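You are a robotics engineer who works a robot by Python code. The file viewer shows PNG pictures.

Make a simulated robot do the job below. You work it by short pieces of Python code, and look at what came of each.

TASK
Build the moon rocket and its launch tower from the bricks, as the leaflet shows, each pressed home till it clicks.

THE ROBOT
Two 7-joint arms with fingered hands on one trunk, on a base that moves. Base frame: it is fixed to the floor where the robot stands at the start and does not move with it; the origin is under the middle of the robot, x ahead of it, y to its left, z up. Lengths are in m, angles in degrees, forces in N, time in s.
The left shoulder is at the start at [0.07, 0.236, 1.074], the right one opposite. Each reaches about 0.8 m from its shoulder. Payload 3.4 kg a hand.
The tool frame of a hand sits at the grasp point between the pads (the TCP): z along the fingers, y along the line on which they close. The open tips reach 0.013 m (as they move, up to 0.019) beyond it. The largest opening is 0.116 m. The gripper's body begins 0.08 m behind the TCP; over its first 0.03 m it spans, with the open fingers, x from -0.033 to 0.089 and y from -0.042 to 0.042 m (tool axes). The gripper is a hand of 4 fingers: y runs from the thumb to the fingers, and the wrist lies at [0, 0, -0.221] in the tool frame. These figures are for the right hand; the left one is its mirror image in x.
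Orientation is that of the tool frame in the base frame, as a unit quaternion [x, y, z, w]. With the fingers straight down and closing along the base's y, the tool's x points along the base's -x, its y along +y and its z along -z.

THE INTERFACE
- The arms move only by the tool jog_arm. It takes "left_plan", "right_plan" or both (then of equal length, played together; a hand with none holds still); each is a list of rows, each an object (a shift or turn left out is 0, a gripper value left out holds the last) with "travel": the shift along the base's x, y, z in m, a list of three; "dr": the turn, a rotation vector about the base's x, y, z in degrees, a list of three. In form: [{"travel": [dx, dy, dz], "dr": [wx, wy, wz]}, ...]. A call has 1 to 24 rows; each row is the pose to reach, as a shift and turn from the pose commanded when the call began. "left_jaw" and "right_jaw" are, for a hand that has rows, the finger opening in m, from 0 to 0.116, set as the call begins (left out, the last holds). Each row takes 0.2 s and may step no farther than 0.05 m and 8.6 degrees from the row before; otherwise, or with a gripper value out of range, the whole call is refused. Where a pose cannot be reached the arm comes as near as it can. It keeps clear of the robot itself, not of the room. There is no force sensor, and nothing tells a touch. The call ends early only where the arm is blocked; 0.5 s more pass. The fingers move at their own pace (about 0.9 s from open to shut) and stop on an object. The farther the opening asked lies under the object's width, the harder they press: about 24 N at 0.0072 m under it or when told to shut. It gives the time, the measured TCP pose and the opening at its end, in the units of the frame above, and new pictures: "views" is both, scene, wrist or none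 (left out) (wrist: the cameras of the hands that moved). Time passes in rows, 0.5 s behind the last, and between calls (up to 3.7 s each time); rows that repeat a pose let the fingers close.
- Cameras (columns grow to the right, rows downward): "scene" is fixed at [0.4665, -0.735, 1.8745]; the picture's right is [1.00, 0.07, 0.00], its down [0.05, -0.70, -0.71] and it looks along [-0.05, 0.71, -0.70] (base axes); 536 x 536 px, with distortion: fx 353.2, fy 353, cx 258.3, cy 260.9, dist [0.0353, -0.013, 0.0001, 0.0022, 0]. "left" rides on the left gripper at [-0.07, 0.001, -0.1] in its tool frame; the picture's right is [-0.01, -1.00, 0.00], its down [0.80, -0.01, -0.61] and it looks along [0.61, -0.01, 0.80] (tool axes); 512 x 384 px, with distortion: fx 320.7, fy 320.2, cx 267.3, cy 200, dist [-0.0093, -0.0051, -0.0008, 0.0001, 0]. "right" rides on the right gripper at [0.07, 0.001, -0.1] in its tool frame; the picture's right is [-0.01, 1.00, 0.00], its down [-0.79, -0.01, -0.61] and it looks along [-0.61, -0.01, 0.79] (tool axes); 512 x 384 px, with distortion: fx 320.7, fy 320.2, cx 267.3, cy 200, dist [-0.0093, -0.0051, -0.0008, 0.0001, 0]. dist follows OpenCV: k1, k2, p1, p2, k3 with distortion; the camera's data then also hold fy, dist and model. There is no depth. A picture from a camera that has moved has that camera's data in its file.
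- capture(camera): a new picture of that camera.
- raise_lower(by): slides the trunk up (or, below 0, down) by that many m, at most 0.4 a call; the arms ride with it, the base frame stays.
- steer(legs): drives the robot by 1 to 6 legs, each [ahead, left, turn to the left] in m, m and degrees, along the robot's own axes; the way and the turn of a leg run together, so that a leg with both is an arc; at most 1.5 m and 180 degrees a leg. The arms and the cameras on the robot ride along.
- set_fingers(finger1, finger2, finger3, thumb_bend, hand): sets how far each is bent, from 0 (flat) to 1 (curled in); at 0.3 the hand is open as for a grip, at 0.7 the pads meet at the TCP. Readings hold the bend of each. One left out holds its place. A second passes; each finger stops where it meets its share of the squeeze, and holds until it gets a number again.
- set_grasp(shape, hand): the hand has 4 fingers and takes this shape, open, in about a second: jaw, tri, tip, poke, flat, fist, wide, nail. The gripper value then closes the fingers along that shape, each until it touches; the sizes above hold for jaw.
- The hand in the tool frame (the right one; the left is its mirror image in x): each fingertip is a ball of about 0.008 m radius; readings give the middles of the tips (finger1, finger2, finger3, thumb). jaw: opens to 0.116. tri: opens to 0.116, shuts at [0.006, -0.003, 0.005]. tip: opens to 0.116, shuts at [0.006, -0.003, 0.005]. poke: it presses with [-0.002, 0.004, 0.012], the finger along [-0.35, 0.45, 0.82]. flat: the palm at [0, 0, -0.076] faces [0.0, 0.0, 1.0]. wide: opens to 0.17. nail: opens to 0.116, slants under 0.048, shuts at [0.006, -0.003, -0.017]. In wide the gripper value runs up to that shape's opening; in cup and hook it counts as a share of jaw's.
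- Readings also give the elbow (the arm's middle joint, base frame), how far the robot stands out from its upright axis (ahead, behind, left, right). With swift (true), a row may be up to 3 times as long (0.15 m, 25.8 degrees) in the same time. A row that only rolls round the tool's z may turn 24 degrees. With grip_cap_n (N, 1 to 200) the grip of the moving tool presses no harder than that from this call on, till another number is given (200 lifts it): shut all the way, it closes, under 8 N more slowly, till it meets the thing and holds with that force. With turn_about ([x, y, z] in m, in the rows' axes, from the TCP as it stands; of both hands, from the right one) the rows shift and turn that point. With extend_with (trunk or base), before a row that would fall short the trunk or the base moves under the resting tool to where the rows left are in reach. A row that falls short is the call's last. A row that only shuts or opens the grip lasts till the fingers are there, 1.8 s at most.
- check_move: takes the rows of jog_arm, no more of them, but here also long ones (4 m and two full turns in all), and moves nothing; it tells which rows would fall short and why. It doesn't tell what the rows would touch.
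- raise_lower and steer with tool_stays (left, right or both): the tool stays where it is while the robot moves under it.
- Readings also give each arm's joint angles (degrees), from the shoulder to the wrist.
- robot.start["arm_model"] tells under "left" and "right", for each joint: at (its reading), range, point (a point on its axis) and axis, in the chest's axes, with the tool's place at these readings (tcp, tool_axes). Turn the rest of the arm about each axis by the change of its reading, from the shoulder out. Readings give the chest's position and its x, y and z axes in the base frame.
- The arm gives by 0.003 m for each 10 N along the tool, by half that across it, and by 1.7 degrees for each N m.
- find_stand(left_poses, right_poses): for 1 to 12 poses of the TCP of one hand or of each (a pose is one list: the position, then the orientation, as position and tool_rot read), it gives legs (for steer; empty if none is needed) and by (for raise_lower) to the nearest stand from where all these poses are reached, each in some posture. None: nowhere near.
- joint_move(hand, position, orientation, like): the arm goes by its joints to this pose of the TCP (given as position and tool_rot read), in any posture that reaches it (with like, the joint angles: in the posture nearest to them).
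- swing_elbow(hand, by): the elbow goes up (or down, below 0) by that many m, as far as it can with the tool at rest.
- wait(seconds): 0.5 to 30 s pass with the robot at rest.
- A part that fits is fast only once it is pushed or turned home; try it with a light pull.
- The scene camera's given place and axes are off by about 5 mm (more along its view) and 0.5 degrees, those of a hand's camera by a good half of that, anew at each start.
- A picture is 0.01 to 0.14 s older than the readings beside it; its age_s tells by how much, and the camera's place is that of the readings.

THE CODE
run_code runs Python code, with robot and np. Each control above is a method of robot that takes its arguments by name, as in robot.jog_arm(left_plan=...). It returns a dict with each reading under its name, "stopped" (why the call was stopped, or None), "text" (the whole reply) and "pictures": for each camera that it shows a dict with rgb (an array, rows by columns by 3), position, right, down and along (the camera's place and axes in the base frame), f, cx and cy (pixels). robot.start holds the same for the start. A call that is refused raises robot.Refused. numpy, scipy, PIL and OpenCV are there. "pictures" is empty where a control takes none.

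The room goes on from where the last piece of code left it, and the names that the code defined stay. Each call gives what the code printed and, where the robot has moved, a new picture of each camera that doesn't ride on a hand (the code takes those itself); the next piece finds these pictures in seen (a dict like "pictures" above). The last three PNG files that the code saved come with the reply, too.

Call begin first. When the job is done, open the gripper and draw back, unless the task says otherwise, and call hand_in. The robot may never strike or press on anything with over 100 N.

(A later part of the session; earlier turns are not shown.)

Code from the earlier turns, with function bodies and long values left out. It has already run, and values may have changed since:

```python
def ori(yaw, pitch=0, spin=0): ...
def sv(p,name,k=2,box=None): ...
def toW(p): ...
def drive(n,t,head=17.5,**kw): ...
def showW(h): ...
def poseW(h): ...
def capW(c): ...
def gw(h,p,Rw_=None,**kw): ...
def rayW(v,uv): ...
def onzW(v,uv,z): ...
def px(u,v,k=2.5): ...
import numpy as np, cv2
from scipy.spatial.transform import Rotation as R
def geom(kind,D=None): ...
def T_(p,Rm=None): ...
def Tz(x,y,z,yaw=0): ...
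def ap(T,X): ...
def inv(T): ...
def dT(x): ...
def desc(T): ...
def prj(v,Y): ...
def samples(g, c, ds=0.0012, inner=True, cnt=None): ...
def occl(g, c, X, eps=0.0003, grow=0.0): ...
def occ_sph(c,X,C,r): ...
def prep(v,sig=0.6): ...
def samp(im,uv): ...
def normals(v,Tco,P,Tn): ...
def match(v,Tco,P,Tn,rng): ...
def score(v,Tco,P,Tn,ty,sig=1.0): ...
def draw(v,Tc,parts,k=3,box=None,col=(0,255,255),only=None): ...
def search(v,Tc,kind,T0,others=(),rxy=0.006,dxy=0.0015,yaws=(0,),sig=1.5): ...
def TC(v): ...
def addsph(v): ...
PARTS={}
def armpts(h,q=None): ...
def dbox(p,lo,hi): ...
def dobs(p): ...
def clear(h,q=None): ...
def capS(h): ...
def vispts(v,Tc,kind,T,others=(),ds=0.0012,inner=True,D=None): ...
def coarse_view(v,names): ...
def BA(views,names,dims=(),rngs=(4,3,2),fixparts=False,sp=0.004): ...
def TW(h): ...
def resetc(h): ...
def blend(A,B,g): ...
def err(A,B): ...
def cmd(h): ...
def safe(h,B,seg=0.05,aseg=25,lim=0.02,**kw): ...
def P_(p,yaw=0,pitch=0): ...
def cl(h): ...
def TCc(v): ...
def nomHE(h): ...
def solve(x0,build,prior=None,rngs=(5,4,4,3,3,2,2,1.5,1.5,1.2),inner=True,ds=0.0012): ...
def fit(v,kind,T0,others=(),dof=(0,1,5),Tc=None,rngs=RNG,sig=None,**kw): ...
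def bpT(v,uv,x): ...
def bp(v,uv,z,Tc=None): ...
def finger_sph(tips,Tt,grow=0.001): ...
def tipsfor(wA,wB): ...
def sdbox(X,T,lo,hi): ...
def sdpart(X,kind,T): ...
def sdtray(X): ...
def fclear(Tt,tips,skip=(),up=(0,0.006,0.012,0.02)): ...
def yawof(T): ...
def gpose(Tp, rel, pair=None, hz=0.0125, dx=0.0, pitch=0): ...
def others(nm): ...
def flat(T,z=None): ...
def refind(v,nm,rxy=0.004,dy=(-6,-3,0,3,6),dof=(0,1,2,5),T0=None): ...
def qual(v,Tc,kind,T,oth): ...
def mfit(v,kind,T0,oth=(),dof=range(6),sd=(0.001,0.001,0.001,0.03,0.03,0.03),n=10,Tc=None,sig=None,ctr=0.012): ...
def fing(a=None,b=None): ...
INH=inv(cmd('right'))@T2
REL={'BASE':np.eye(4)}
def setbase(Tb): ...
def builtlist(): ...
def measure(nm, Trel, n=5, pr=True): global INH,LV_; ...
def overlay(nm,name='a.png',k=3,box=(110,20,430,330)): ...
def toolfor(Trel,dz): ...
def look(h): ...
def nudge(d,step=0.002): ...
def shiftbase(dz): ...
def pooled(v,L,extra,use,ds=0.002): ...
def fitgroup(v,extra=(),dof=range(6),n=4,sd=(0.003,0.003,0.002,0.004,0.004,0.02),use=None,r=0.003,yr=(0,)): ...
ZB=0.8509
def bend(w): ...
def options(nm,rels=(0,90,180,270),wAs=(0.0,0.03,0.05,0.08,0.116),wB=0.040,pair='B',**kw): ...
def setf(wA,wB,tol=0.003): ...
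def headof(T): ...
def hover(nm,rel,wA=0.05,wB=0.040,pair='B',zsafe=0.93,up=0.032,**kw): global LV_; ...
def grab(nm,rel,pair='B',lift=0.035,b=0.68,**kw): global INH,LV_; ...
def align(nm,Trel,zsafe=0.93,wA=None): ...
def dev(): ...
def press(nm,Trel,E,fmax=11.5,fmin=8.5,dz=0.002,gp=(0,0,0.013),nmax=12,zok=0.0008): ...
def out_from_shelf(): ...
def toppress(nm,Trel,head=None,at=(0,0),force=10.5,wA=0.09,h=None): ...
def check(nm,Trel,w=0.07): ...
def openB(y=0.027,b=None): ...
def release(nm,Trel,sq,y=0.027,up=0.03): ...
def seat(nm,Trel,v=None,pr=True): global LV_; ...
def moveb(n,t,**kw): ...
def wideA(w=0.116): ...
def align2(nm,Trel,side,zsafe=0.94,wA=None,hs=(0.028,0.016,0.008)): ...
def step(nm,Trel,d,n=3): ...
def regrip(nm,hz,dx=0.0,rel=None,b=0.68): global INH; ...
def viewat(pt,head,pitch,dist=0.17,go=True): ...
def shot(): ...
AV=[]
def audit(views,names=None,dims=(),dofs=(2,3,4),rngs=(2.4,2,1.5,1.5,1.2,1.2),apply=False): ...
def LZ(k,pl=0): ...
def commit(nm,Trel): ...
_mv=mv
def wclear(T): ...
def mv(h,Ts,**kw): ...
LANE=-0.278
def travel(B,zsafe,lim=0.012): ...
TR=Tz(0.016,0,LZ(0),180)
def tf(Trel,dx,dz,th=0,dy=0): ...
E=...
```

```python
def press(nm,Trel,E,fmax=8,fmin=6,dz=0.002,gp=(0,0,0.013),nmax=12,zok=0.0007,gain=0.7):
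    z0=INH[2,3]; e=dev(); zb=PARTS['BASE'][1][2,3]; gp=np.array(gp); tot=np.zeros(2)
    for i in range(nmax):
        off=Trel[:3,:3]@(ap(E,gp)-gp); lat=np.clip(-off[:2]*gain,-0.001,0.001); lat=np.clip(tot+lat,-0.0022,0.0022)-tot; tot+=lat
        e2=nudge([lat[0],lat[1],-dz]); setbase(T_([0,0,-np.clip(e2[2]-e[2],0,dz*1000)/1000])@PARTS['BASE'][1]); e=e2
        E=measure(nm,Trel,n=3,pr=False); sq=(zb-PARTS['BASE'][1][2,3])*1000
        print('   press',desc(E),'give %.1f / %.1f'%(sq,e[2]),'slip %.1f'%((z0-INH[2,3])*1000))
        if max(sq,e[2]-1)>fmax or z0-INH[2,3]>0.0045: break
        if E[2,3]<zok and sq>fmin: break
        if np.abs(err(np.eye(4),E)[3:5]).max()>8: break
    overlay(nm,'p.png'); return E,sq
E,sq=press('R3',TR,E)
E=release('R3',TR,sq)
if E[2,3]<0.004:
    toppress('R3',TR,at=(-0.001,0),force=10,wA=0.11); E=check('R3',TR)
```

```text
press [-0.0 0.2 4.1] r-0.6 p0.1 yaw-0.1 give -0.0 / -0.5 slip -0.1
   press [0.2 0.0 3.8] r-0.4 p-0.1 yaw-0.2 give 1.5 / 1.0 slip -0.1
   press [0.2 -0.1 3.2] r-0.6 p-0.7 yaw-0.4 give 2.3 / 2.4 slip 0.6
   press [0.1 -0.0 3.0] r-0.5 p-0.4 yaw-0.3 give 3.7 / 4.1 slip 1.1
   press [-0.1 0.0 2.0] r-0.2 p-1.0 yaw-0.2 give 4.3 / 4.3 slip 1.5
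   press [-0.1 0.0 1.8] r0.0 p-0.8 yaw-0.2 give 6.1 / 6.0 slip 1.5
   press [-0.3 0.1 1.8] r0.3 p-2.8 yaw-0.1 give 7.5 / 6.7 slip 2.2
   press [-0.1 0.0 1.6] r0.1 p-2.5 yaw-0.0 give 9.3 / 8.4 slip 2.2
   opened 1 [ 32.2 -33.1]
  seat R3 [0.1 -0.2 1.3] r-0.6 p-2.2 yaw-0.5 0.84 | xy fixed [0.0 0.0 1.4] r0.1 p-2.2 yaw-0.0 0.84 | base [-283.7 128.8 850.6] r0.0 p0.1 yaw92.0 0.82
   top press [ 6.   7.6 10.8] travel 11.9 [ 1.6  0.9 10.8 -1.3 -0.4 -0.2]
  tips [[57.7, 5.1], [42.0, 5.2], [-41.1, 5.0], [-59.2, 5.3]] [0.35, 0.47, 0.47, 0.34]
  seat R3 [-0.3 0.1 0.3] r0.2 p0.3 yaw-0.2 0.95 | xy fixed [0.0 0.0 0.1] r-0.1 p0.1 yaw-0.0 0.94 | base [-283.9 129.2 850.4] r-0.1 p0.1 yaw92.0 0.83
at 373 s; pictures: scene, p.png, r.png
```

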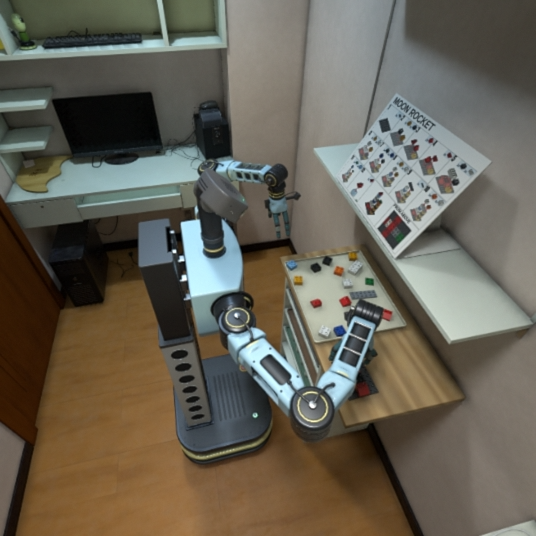

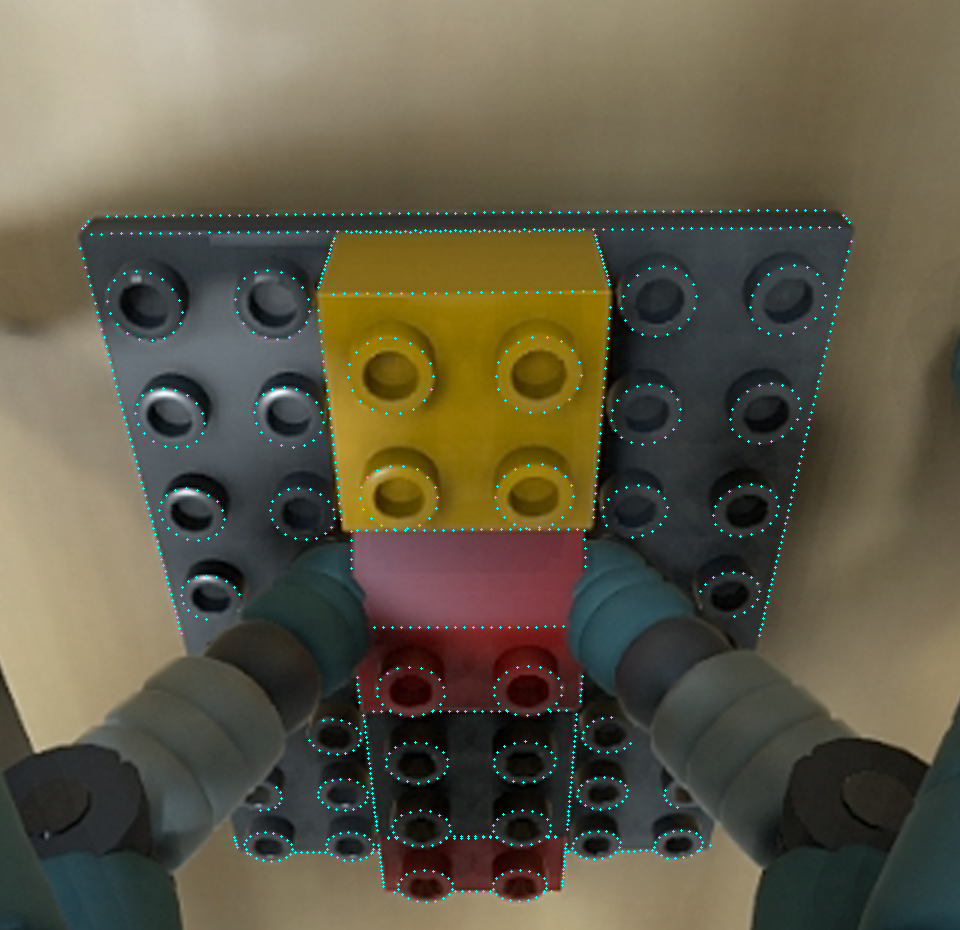

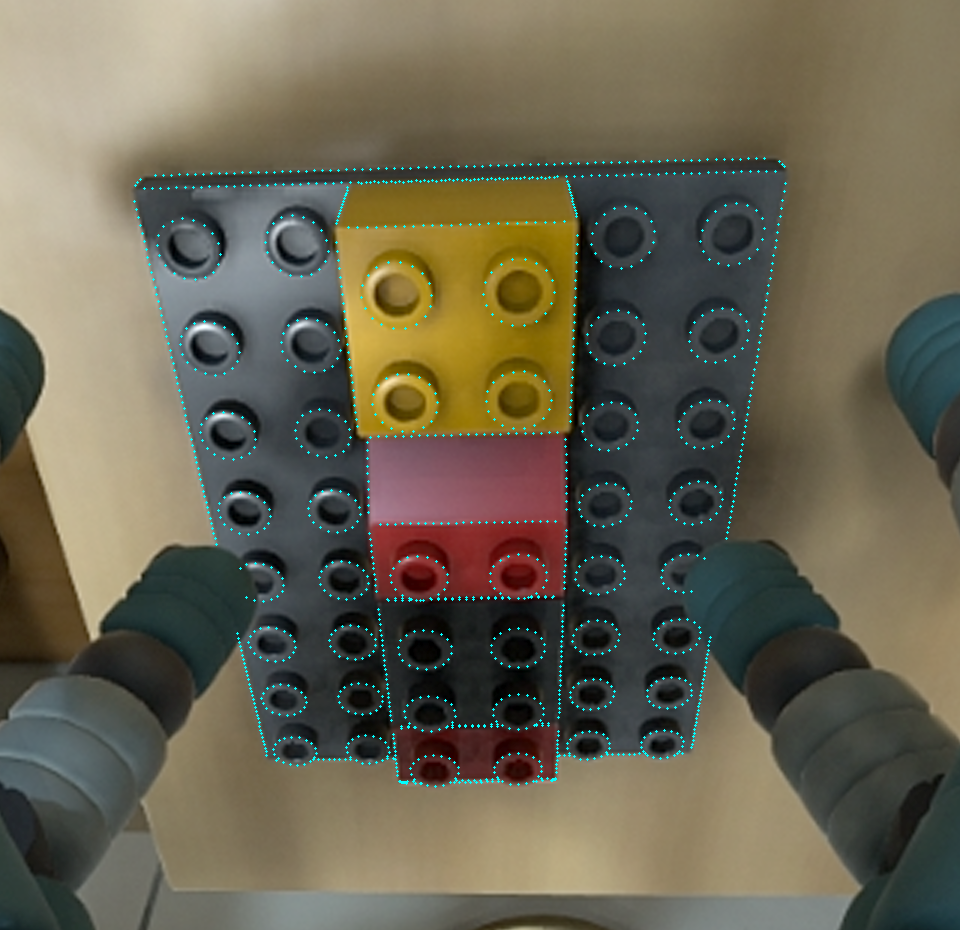

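```python
commit('R3',TR)
options('R1',rels=(0,),dx=0.001,hz=0.0135); options('R2',rels=(0,),dx=0.001,hz=0.0135)
hover('R1',0,wA=0.04,dx=0.001,hz=0.0135,zsafe=0.93)
grab('R1',0,dx=0.001,hz=0.0135,lift=0.034)
TR=Tz(-0.016,-0.032,LZ(0),90)
print(desc(toolfor(TR,0.03)),wclear(toolfor(TR,0.03)),wclear(toolfor(TR,0.04)),fclear(toolfor(TR,0),tipsfor(0.09,0.022),skip=['R1']))
```

```text
R1 rel 0 head 279 [(0.0, ('R2', 44.2)), (0.03, ('R2', 44.2)), (0.05, ('R2', 44.2)), (0.08, ('tray', -7.1)), (0.116, ('tray', 5.1))]
R2 rel 0 head 2 [(0.0, ('W2', 12.4)), (0.03, ('W2', 12.4)), (0.05, ('W2', 12.4)), (0.08, ('W2', 8.9)), (0.116, ('W2', -5.0))]
R1 [-299.7 423.0 854.4] r0.0 p0.0 yaw-81.2 {'n': 206, 'inl': 0.9, 'med': 0.19} moved [ 0.5 -2.1 -0.6  0.   0.   0.1]
right W [-0.3027  0.444   0.9062] z [-0.003  0.    -1.   ] x [-0.15   0.989  0.001] w 0.0435 q [93.0, 20.6, -87.9, 105.8, -86.3, 92.2, -103.3] el [-0.36  0.14  1.11] stop None
   clear {'up': 0.122, 'fore': 0.08, 'hand': 0.08, 'cam': 0.195}
  at grasp [ 2.2 -0.1  0.8  0.   0.2 -0.1] [-1.2  0.5 -0.5 -0.  -0.  -0. ] 0.95
  tips [[28.9, 5.1], [21.9, 5.2], [-22.8, 5.5], [-28.6, 4.8]] [0.56, 0.6, 0.6, 0.56]
  tips [[28.9, 5.1], [18.5, 6.4], [-18.3, 7.3], [-28.6, 4.8]] [0.56, 0.62, 0.63, 0.56]
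  held [-17.8 0.1 17.5] r-179.4 p-1.6 yaw179.5 {'n': 163, 'inl': 0.88, 'med': 0.18, 'sd': [0.3, 0.1, 0.3, 17.3, 11.8, 12.3], 'q': 4.21}
[-233.2 114.7 904.7] r-179.4 p1.6 yaw1.5 0.0313637115217711 0.021912114911599778 [('BASE', 1.9), ('R4', 7.0), ('R3', 7.3)]
at 386 s; pictures: scene, h.png, g.png
```

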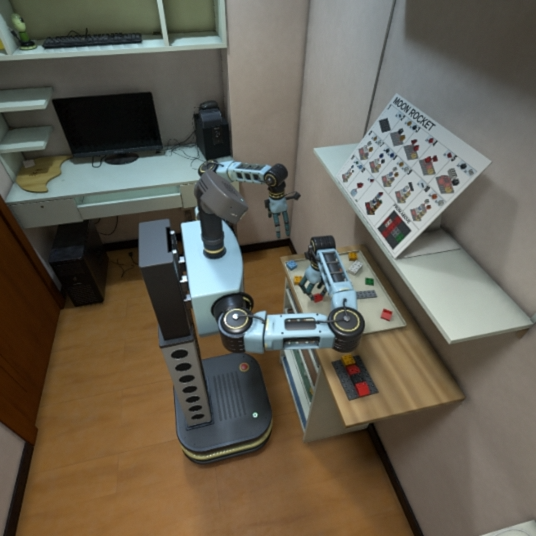

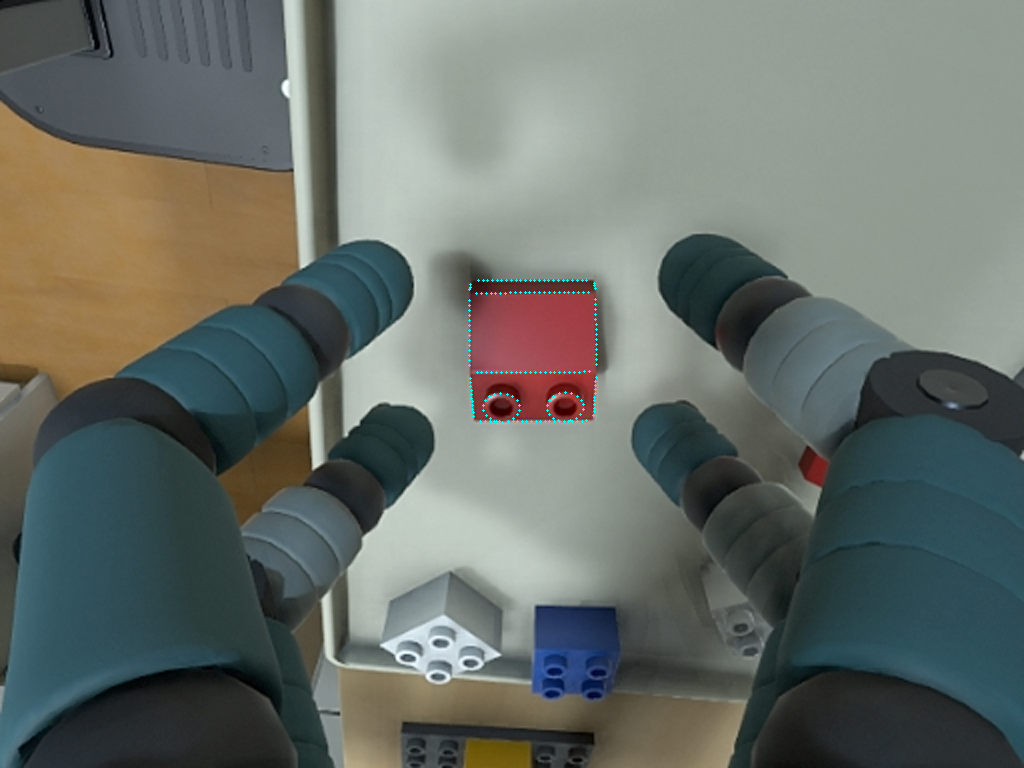

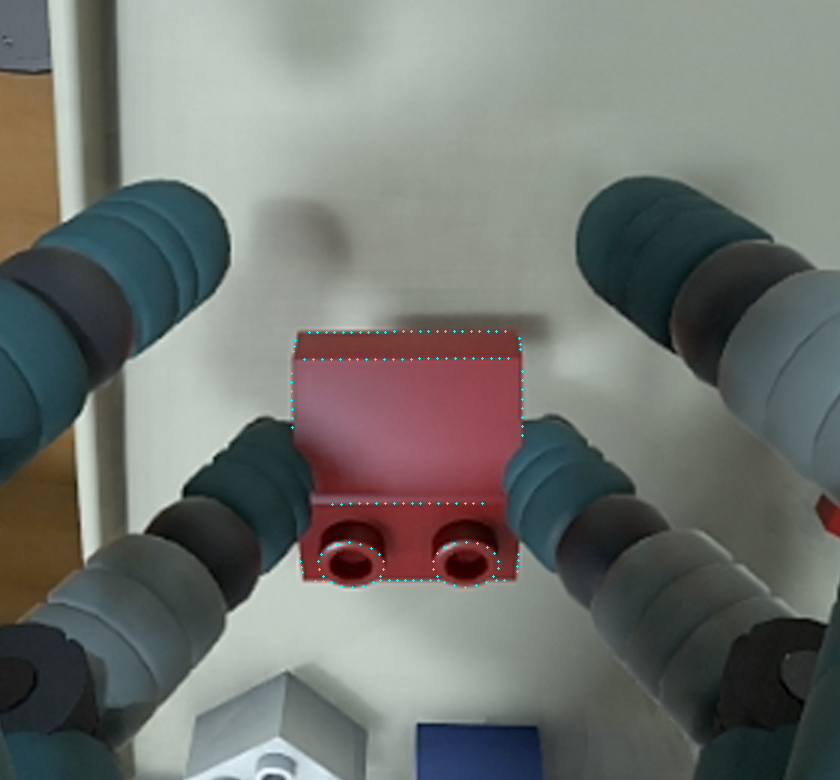

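```python
def inh_flat():
    T=INH.copy(); z=T[:3,2]; ax=np.cross(z,[0,0,-1.]); s=np.linalg.norm(ax)
    if s<np.sin(np.radians(2.2)):
        c=ap(T,np.array([0,0,0.012])); T=T_(c)@T_([0,0,0],R.from_rotvec(ax*0.8))@T_(-c)@T
    return T
def toolfor(Trel,dz): return PARTS['BASE'][1]@T_([0,0,dz])@Trel@inv(inh_flat())
E=align2('R1',TR,(0,-0.002),zsafe=0.93,wA=0.09)
```

```text
off [-2.8 0.9 29.0] r0.2 p-0.9 yaw-0.4 | inhand [-17.7 0.2 17.0] r-179.5 p0.7 yaw-179.9 0.86 | base [-284.5 129.9 850.3] r0.1 p0.2 yaw91.8 0.86
  off [-2.0 0.0 16.1] r0.3 p-0.4 yaw-0.3 | inhand [-17.3 0.1 16.6] r-180.0 p0.5 yaw-179.6 0.79 | base [-284.2 130.2 850.7] r0.1 p-0.2 yaw91.8 0.81
  off [-2.1 0.1 7.8] r-0.4 p-0.2 yaw-0.3 | inhand [-17.2 -0.0 16.6] r179.7 p0.4 yaw-179.5 0.82 | base [-284.4 130.2 850.9] r0.1 p-0.1 yaw92.0 0.81
  off [-1.2 -0.0 6.5] r0.2 p-0.2 yaw0.6 | inhand [-17.3 0.1 16.7] r-179.8 p0.4 yaw-180.0 0.85 | base [-285.1 130.1 850.4] r0.3 p-0.0 yaw91.9 0.82
  off [-0.1 0.5 5.3] r0.7 p-0.2 yaw0.9 | inhand [-17.4 0.2 16.8] r-179.3 p0.3 yaw179.6 0.92 | base [-285.2 130.7 850.9] r0.2 p-0.0 yaw91.5 0.78
at 399 s; pictures: scene, p.png
```

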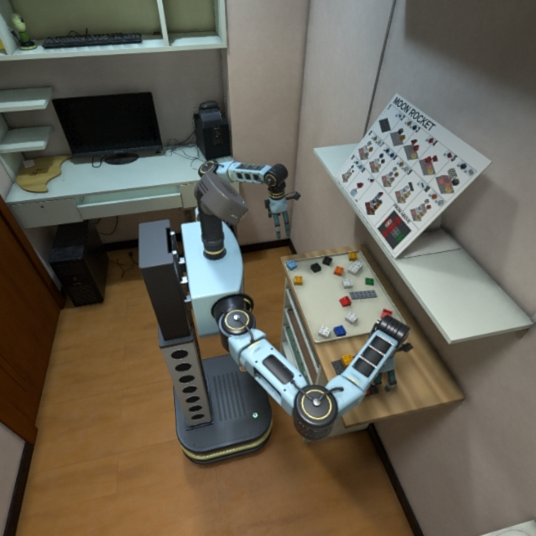

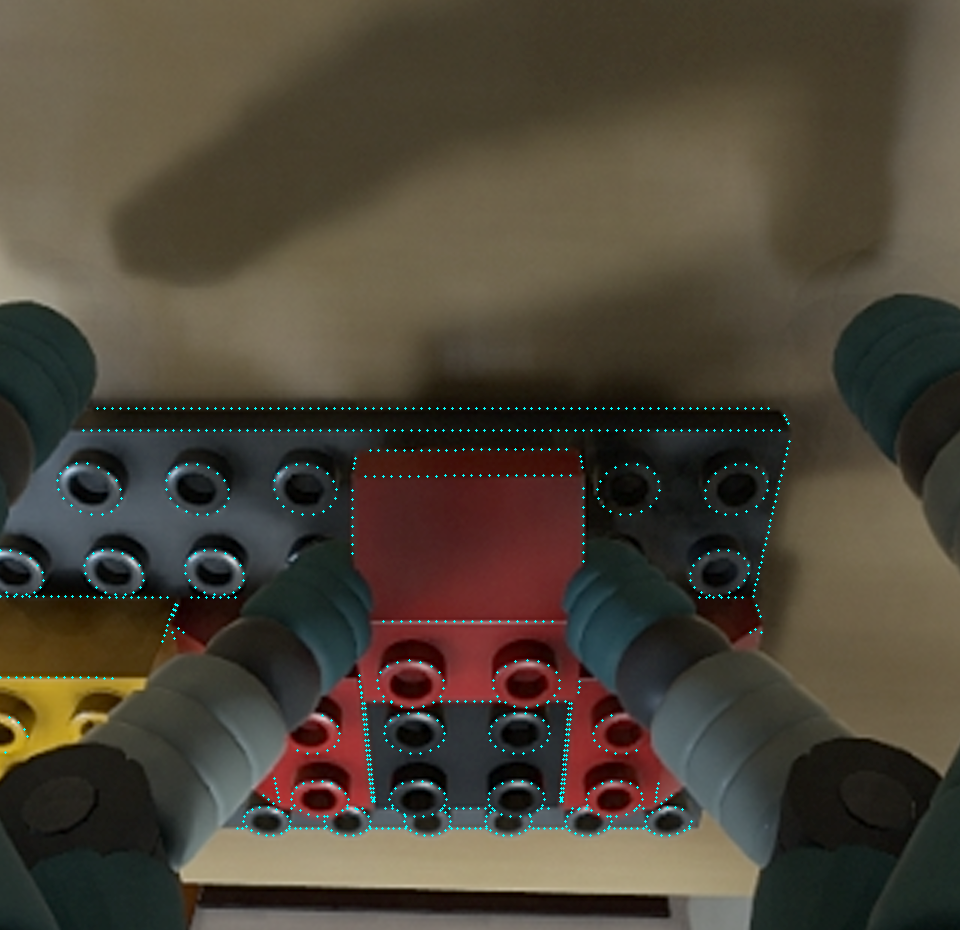

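```python
def release(nm,Trel,sq,y=0.027,up=0.028):
    nudge([0,0,max(sq-0.8,0)/1000],0.004); setbase(flat(PARTS['BASE'][1],ZB-0.0005)); openB(y)
    mv('right',T_([0,0,up])@cmd('right'),step=0.008,contact=True); setbase(flat(PARTS['BASE'][1],ZB)); E=seat(nm,Trel); overlay(nm,'r.png'); return E
def finish(nm,Trel,E,at=(0,0),fmax=5.5,force=10,wA=0.11,**kw):
    E,sq=press(nm,Trel,E,fmax=fmax,fmin=4,**kw)
    E=release(nm,Trel,sq)
    if E[2,3]>0.0038: raise RuntimeError('not engaged')
    toppress(nm,Trel,at=at,force=force,wA=wA); E=check(nm,Trel)
    if E[2,3]<0.0006: commit(nm,Trel); print('committed',nm)
    return E
E=finish('R1',TR,E,at=(-0.001,0))
```

```text
press [-0.3 -0.0 4.0] r0.3 p0.3 yaw0.0 give 0.5 / 1.2 slip 0.2
   press [-0.5 -0.1 3.7] r0.2 p0.8 yaw-0.1 give 2.0 / 0.8 slip 0.5
   press [-0.3 -0.1 3.4] r-0.1 p0.8 yaw-0.2 give 3.3 / 3.0 slip 0.9
   press [-0.5 0.1 3.3] r0.4 p1.3 yaw0.3 give 4.4 / 3.9 slip 1.6
   press [-0.4 0.1 2.3] r0.4 p1.4 yaw0.3 give 5.5 / 5.5 slip 1.5
   opened 1 [ 30.8 -30.5]
  seat R1 [-0.1 0.0 2.0] r0.1 p1.3 yaw-0.0 0.95 | xy fixed [-0.0 0.0 1.9] r-0.0 p1.2 yaw-0.0 0.95 | base [-285.7 130.0 851.4] r0.2 p0.0 yaw91.6 0.84
   top press [ 2.6  5.   9.   8.8 11.5] travel 16.2 [ 1.5 -0.5 11.5 -0.2  0.5  0.1]
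  tips [[59.8, 5.8], [43.3, 5.1], [-41.6, 5.3], [-59.3, 4.1]] [0.35, 0.46, 0.47, 0.34]
  seat R1 [-0.3 0.0 0.1] r0.2 p0.9 yaw0.1 0.96 | xy fixed [-0.0 0.0 -0.2] r0.0 p0.4 yaw0.0 0.95 | base [-286.3 129.6 850.9] r0.1 p0.1 yaw91.6 0.83
committed R1
at 417 s; pictures: scene, p.png, r.png
```

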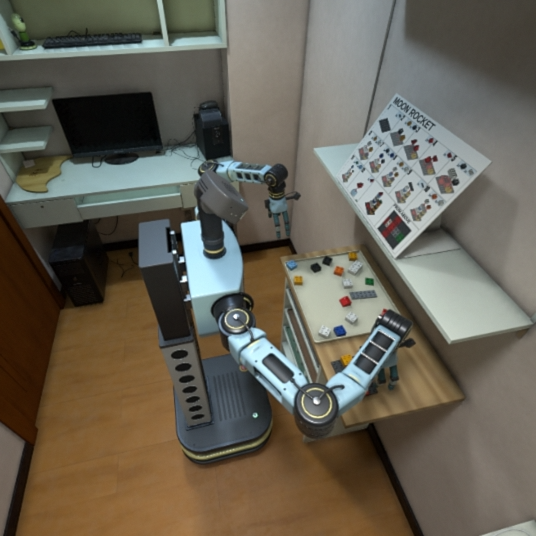

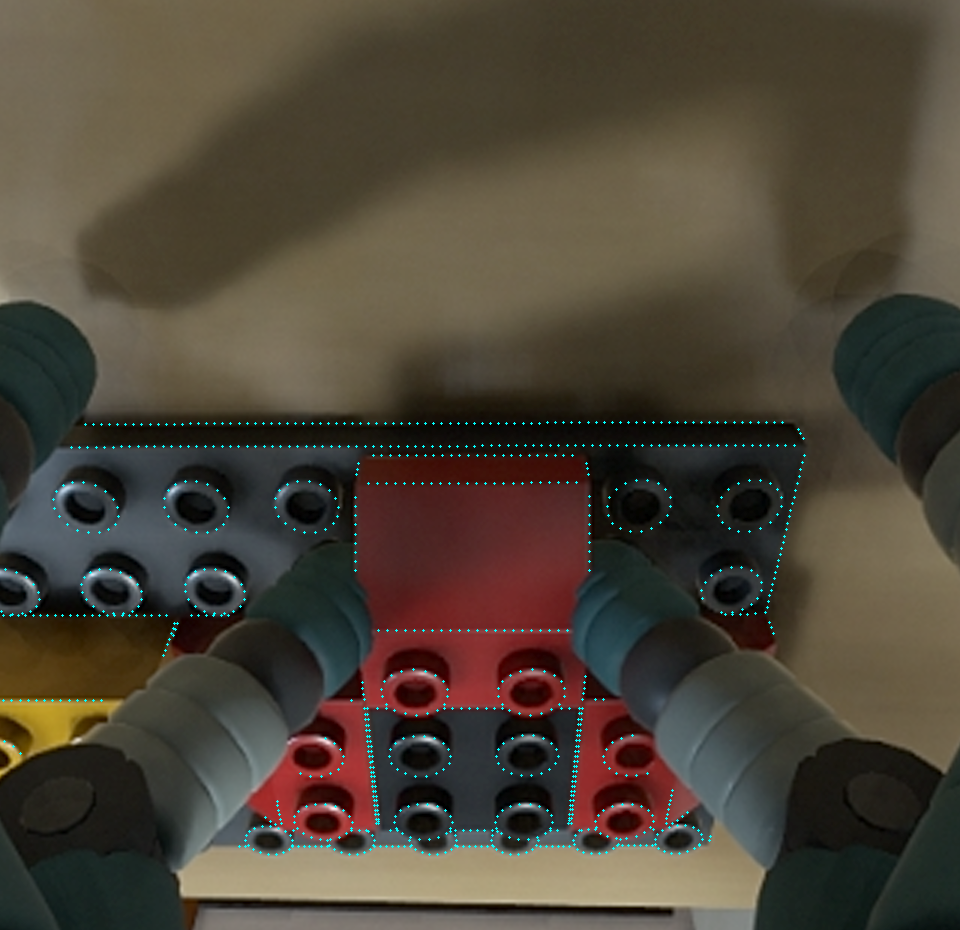

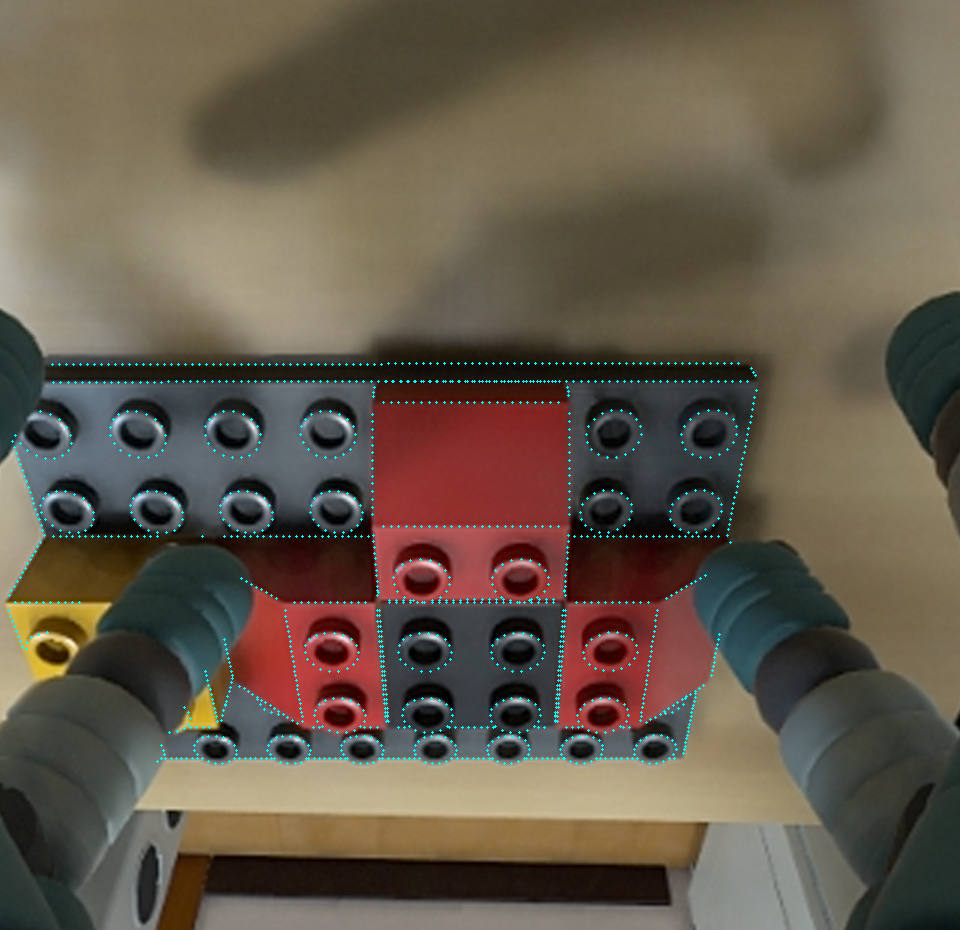

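```python
hover('R2',0,wA=0.05,dx=0.001,hz=0.0135,zsafe=0.93,up=0.03)
grab('R2',0,dx=0.001,hz=0.0135,lift=0.033)
TR=Tz(-0.016,0.032,LZ(0),-90)
E=align2('R2',TR,(0,0.002),zsafe=0.93,wA=0.09); cl('right')
```

```text
R2 [-194.5 403.8 854.4] r0.0 p0.0 yaw2.2 {'n': 206, 'inl': 0.93, 'med': 0.18} moved [ 0.4 -1.3 -0.6  0.   0.   0. ]
right W [-0.2123  0.404   0.9022] z [ 0.  0. -1.] x [-0.999 -0.034  0.   ] w 0.0548 q [95.1, 22.2, -91.5, 89.2, -85.3, 90.4, 154.9] el [-0.36  0.14  1.12] stop None
   clear {'up': 0.12, 'fore': 0.028, 'hand': 0.028, 'cam': 0.186}
  at grasp [-0.3  0.8  0.4  0.   0.  -0.3] [ 0.4  0.9 -0.3  0.   0.  -0. ] 0.88
  tips [[34.8, 5.0], [22.4, 5.4], [-21.9, 4.5], [-35.3, 5.3]] [0.52, 0.6, 0.6, 0.52]
  tips [[34.8, 5.0], [20.9, 8.1], [-23.0, 8.2], [-35.3, 5.3]] [0.52, 0.6, 0.59, 0.52]
  held [-17.6 -0.9 20.6] r179.7 p0.0 yaw-180.0 {'n': 185, 'inl': 0.8, 'med': 0.21, 'sd': [0.3, 0.1, 0.3, 17.7, 14.2, 12.8], 'q': 2.78}
  off [-1.8 -0.6 27.8] r-0.4 p0.6 yaw-1.0 | inhand [-17.3 -1.2 22.2] r179.7 p-0.4 yaw-179.0 0.83 | base [-286.7 130.0 849.6] r-0.2 p-0.1 yaw91.7 0.85
  off [-2.4 0.0 15.5] r-0.2 p0.3 yaw0.1 | inhand [-17.4 -1.2 22.2] r179.5 p-0.4 yaw-178.9 0.79 | base [-286.3 129.7 850.0] r-0.1 p0.0 yaw91.5 0.85
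  off [-2.5 0.1 8.0] r0.5 p0.1 yaw0.7 | inhand [-17.3 -1.0 22.1] r-179.7 p-0.2 yaw-179.5 0.76 | base [-285.9 129.7 850.1] r-0.1 p0.2 yaw91.3 0.84
  off [-0.7 -0.6 5.8] r0.4 p0.5 yaw0.3 | inhand [-17.3 -0.9 22.1] r-179.4 p-0.4 yaw-179.6 0.77 | base [-285.7 130.4 850.4] r-0.3 p0.0 yaw91.3 0.83
  off [-0.1 0.4 5.3] r0.6 p-0.0 yaw-0.0 | inhand [-17.2 -0.8 22.0] r-179.1 p-0.3 yaw-179.8 0.76 | base [-286.0 130.3 851.1] r-0.0 p-0.2 yaw91.4 0.84
right W [-0.334   0.1132  0.8849] z [ 0.005 -0.007 -1.   ] x [-0.999 -0.032 -0.005] w 0.0904 q [90.7, 88.3, -89.0, 128.7, -89.5, 91.1, 128.6] el [-0.59 -0.06  1.1 ] stop None
   clear {'up': 0.345, 'fore': 0.117, 'hand': 0.117, 'cam': 0.275}
at 449 s; pictures: scene, h.png, g.png, p.png
```

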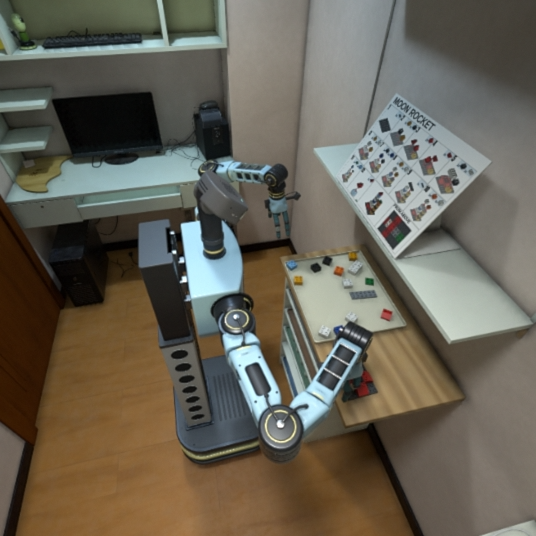

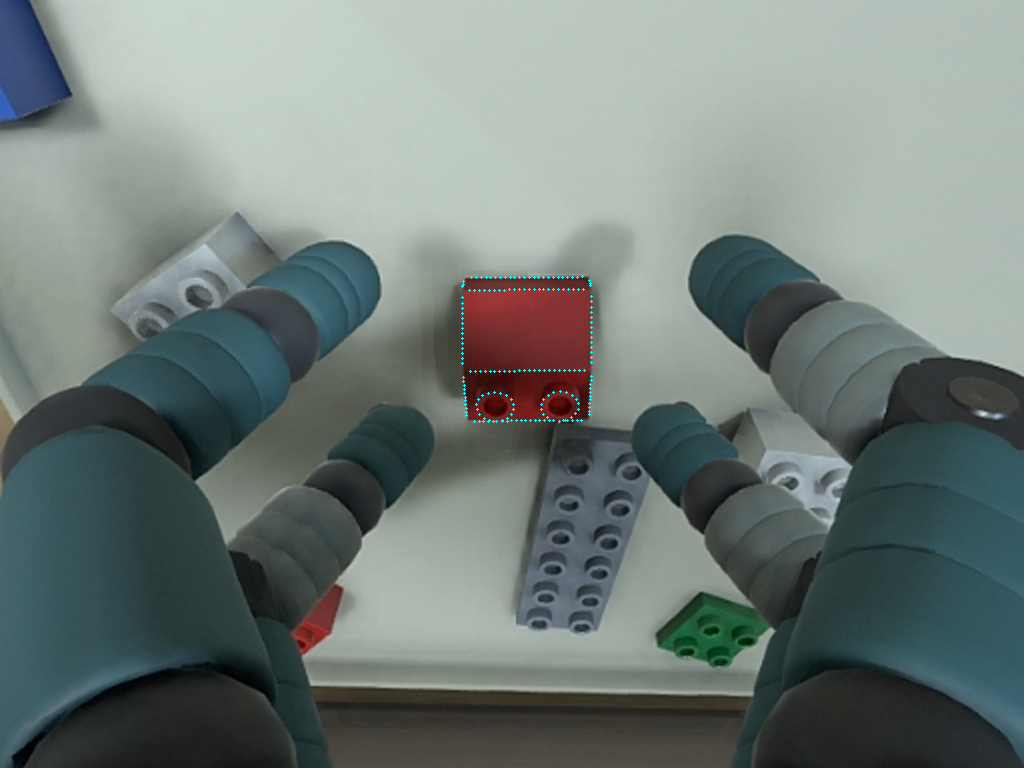

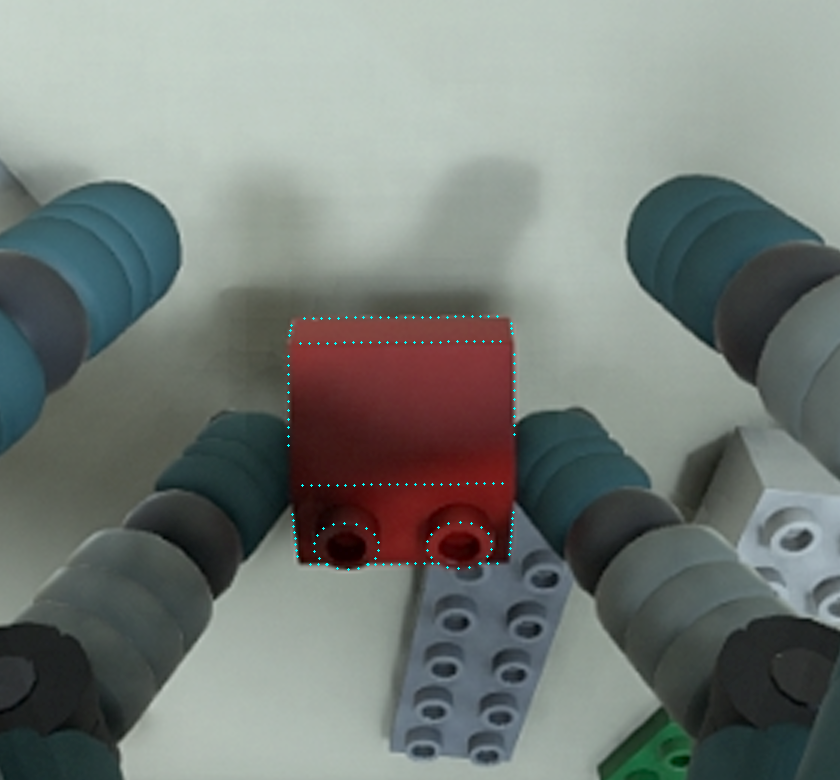

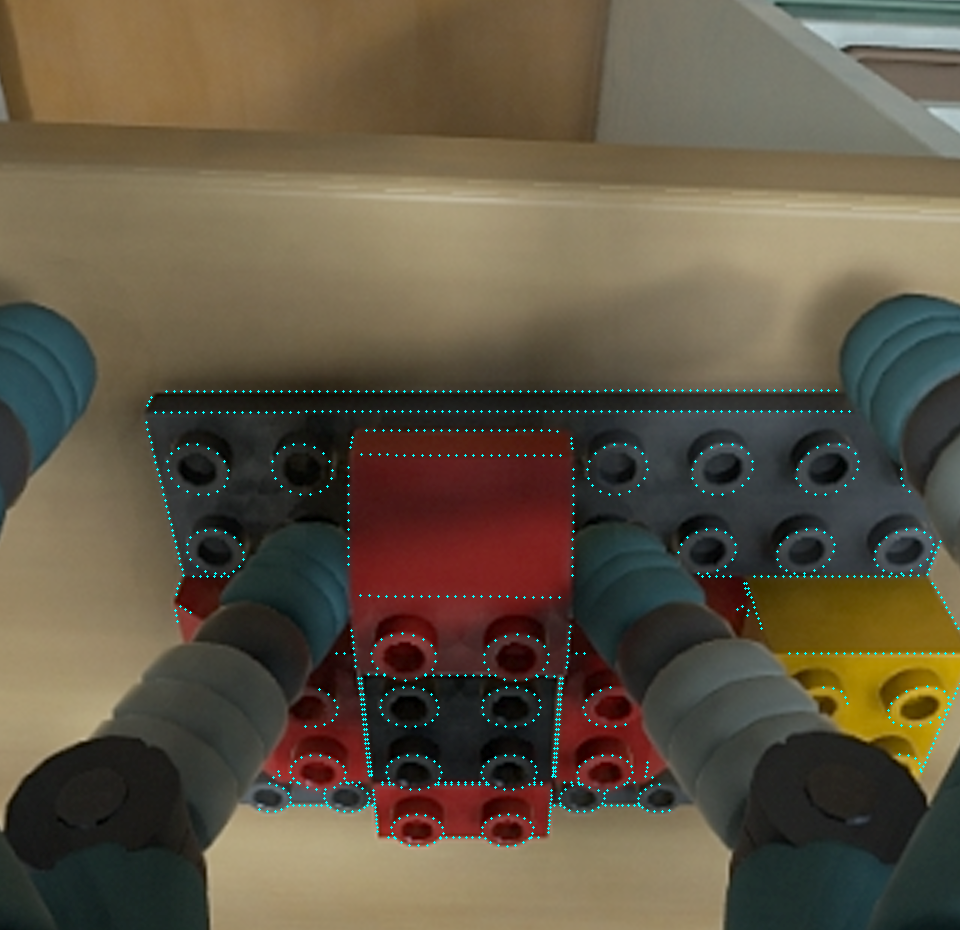

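```python
E=finish('R2',TR,E,at=(-0.001,0),force=11.5)
```

```text
press [-0.2 0.8 5.1] r0.9 p0.1 yaw0.3 give 1.8 / 1.2 slip 0.0
   press [-0.6 -0.0 4.3] r0.7 p0.0 yaw0.3 give 2.4 / 1.7 slip 0.6
   press [-0.6 0.0 3.9] r0.8 p1.3 yaw0.3 give 2.6 / 1.6 slip 2.1
   press [-0.3 0.1 3.5] r0.9 p1.3 yaw0.5 give 3.3 / 2.1 slip 3.0
   press [-1.8 2.9 4.9] r3.4 p3.1 yaw2.3 give 5.7 / 4.6 slip 4.3
   opened 1 [ 32.5 -32.9]
  seat R2 [-0.6 -0.2 4.0] r-0.2 p1.3 yaw-0.2 0.88 | xy fixed [0.0 0.0 3.3] r0.5 p0.5 yaw0.0 0.88 | base [-285.9 130.7 850.9] r0.1 p-0.1 yaw91.2 0.83
   top press [ 3.1  4.6  9.7  9.7 12.8] travel 17.6 [-0.7  2.5 12.8 -0.3 -1.6 -0. ]
  tips [[59.0, 5.6], [42.8, 5.1], [-41.9, 5.3], [-58.9, 4.8]] [0.35, 0.46, 0.46, 0.35]
  seat R2 [-0.7 -0.1 0.6] r-0.2 p1.1 yaw-0.2 0.85 | xy fixed [0.0 -0.0 -0.0] r0.1 p-0.0 yaw-0.0 0.86 | base [-285.4 130.2 850.5] r-0.2 p-0.1 yaw91.5 0.86
committed R2
at 467 s; pictures: scene, p.png, r.png
```

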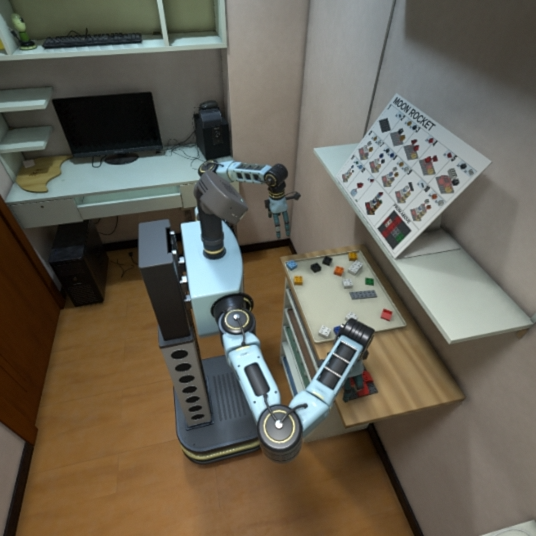

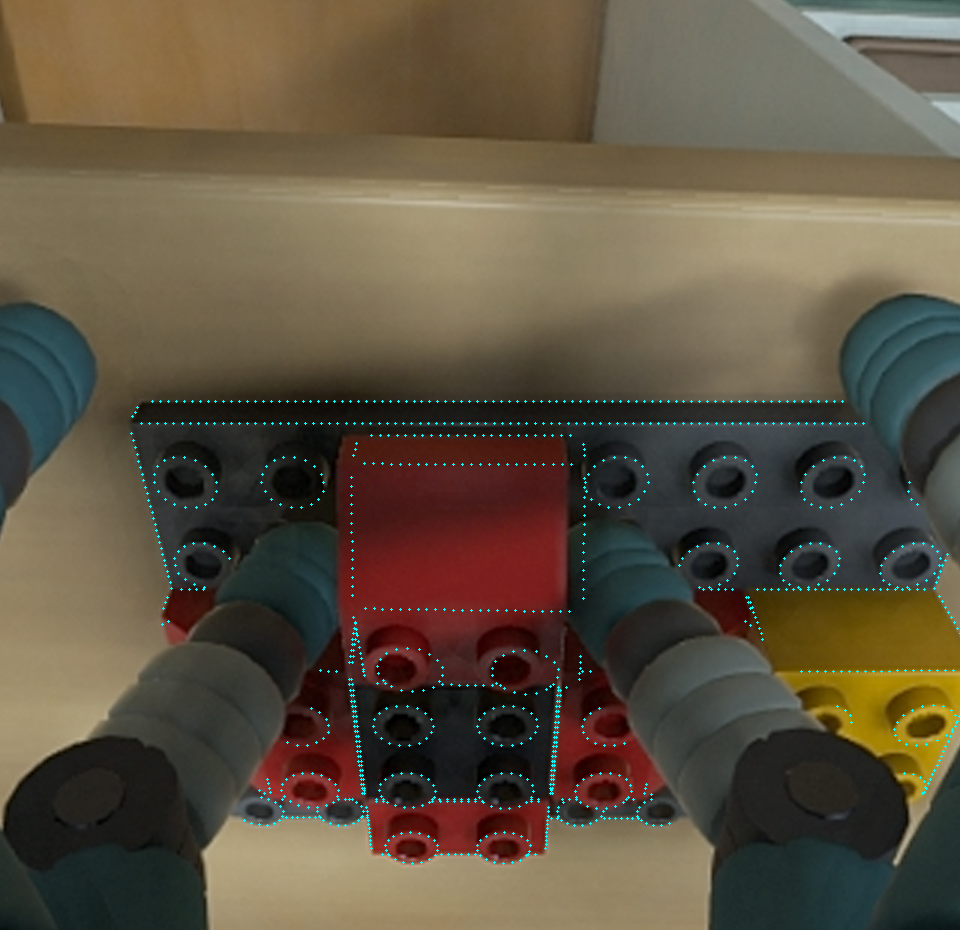

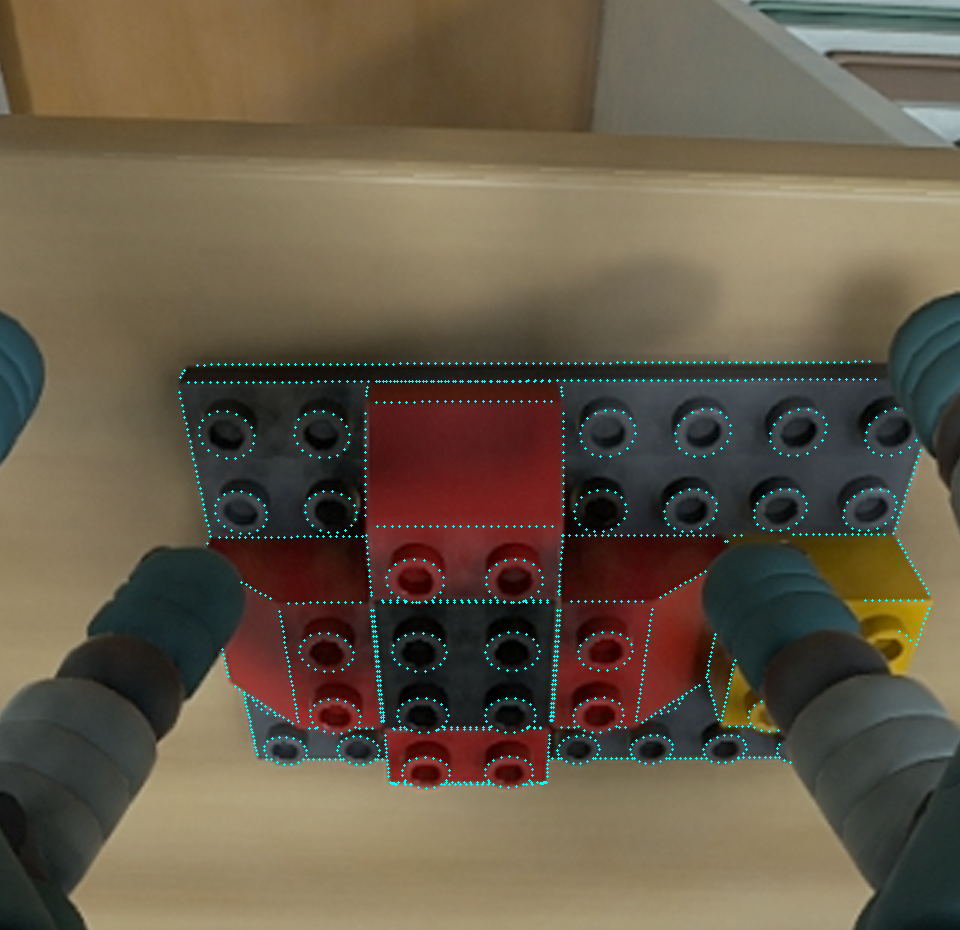

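```python
mv('right',T_([0,0,0.015])@cmd('right'))
G=gpose(flat(PARTS['BASE'][1]@REL['R4']),0,'B',hz=0.05); travel(G,G[2,3]); seat('R4',REL['R4']); commit('R4',REL['R4'])
toppress('R4',REL['R4'],at=(-0.001,0),force=12,wA=0.11)
def survey(pt,specs,dist=0.17,name='a.png',zs=0.02):
    global AV
    mv('right',T_([0,0,zs])@cmd('right')); setf(0.116,0.116); AV=[]; setbase(flat(PARTS['BASE'][1],ZB))
    for hd,pt_ in specs:
        B=viewat(pt,hd,pt_,dist); A=cmd('right')
        c=min(fclear(blend(A,B,s),tipsfor(0.116,0.116),up=(0,))[0][1] for s in np.linspace(0,1,9))
        if c<8: print('skip',hd,pt_,c); continue
        safe('right',B,seg=0.1,aseg=40); AV.append(shot())
    ims=[v['rgb'][::-1,::-1] for v in AV[-4:]]; ims+=[ims[0]*0]*(4-len(ims))
    sv(np.vstack([np.hstack(ims[:2]),np.hstack(ims[2:])]),name,1.6)
survey((-0.005,0,0.015),[(91,0),(50,25),(91,28),(130,25),(170,0)],dist=0.185)
RL=audit(AV)
```

```text
seat R4 [-0.4 -0.2 0.1] r-0.4 p1.1 yaw0.1 0.92 | xy fixed [-0.0 0.0 -0.2] r0.3 p0.1 yaw0.0 0.89 | base [-286.0 130.9 850.6] r-0.1 p0.1 yaw91.9 0.83
   top press [ 1.4  5.7  7.6 11.9 14.3] travel 18.5 [ 0.9  0.  14.3  0.9 -0.8 -0. ]
  view [-286.0 132.0 850.8] r-0.0 p-0.3 yaw91.6 0.83
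  view [-285.4 131.0 850.8] r-0.0 p-0.2 yaw91.5 0.86
  view [-285.4 130.7 850.7] r-0.3 p0.1 yaw91.8 0.86
  view [-286.2 131.5 850.4] r-0.2 p0.0 yaw91.8 0.83
  view [-285.7 130.6 850.3] r-0.1 p0.1 yaw92.0 0.82
median 0.22
   K1 [-16.0 -0.0 7.0] r0.1 p-0.9 yaw-0.0 top 19.43
   Y2 [48.0 -0.0 6.8] r-0.1 p0.1 yaw-90.0 top 19.25
   R3 [16.0 0.0 6.8] r-0.0 p-0.3 yaw-180.0 top 19.23
   R1 [-16.0 -32.0 6.8] r0.1 p0.1 yaw90.0 top 19.16
   R2 [-16.0 32.0 6.9] r-0.0 p-0.0 yaw-90.0 top 19.28
   R4 [-48.0 -0.0 6.9] r0.1 p-0.2 yaw-0.0 top 19.26
at 495 s; pictures: scene, a.png
```

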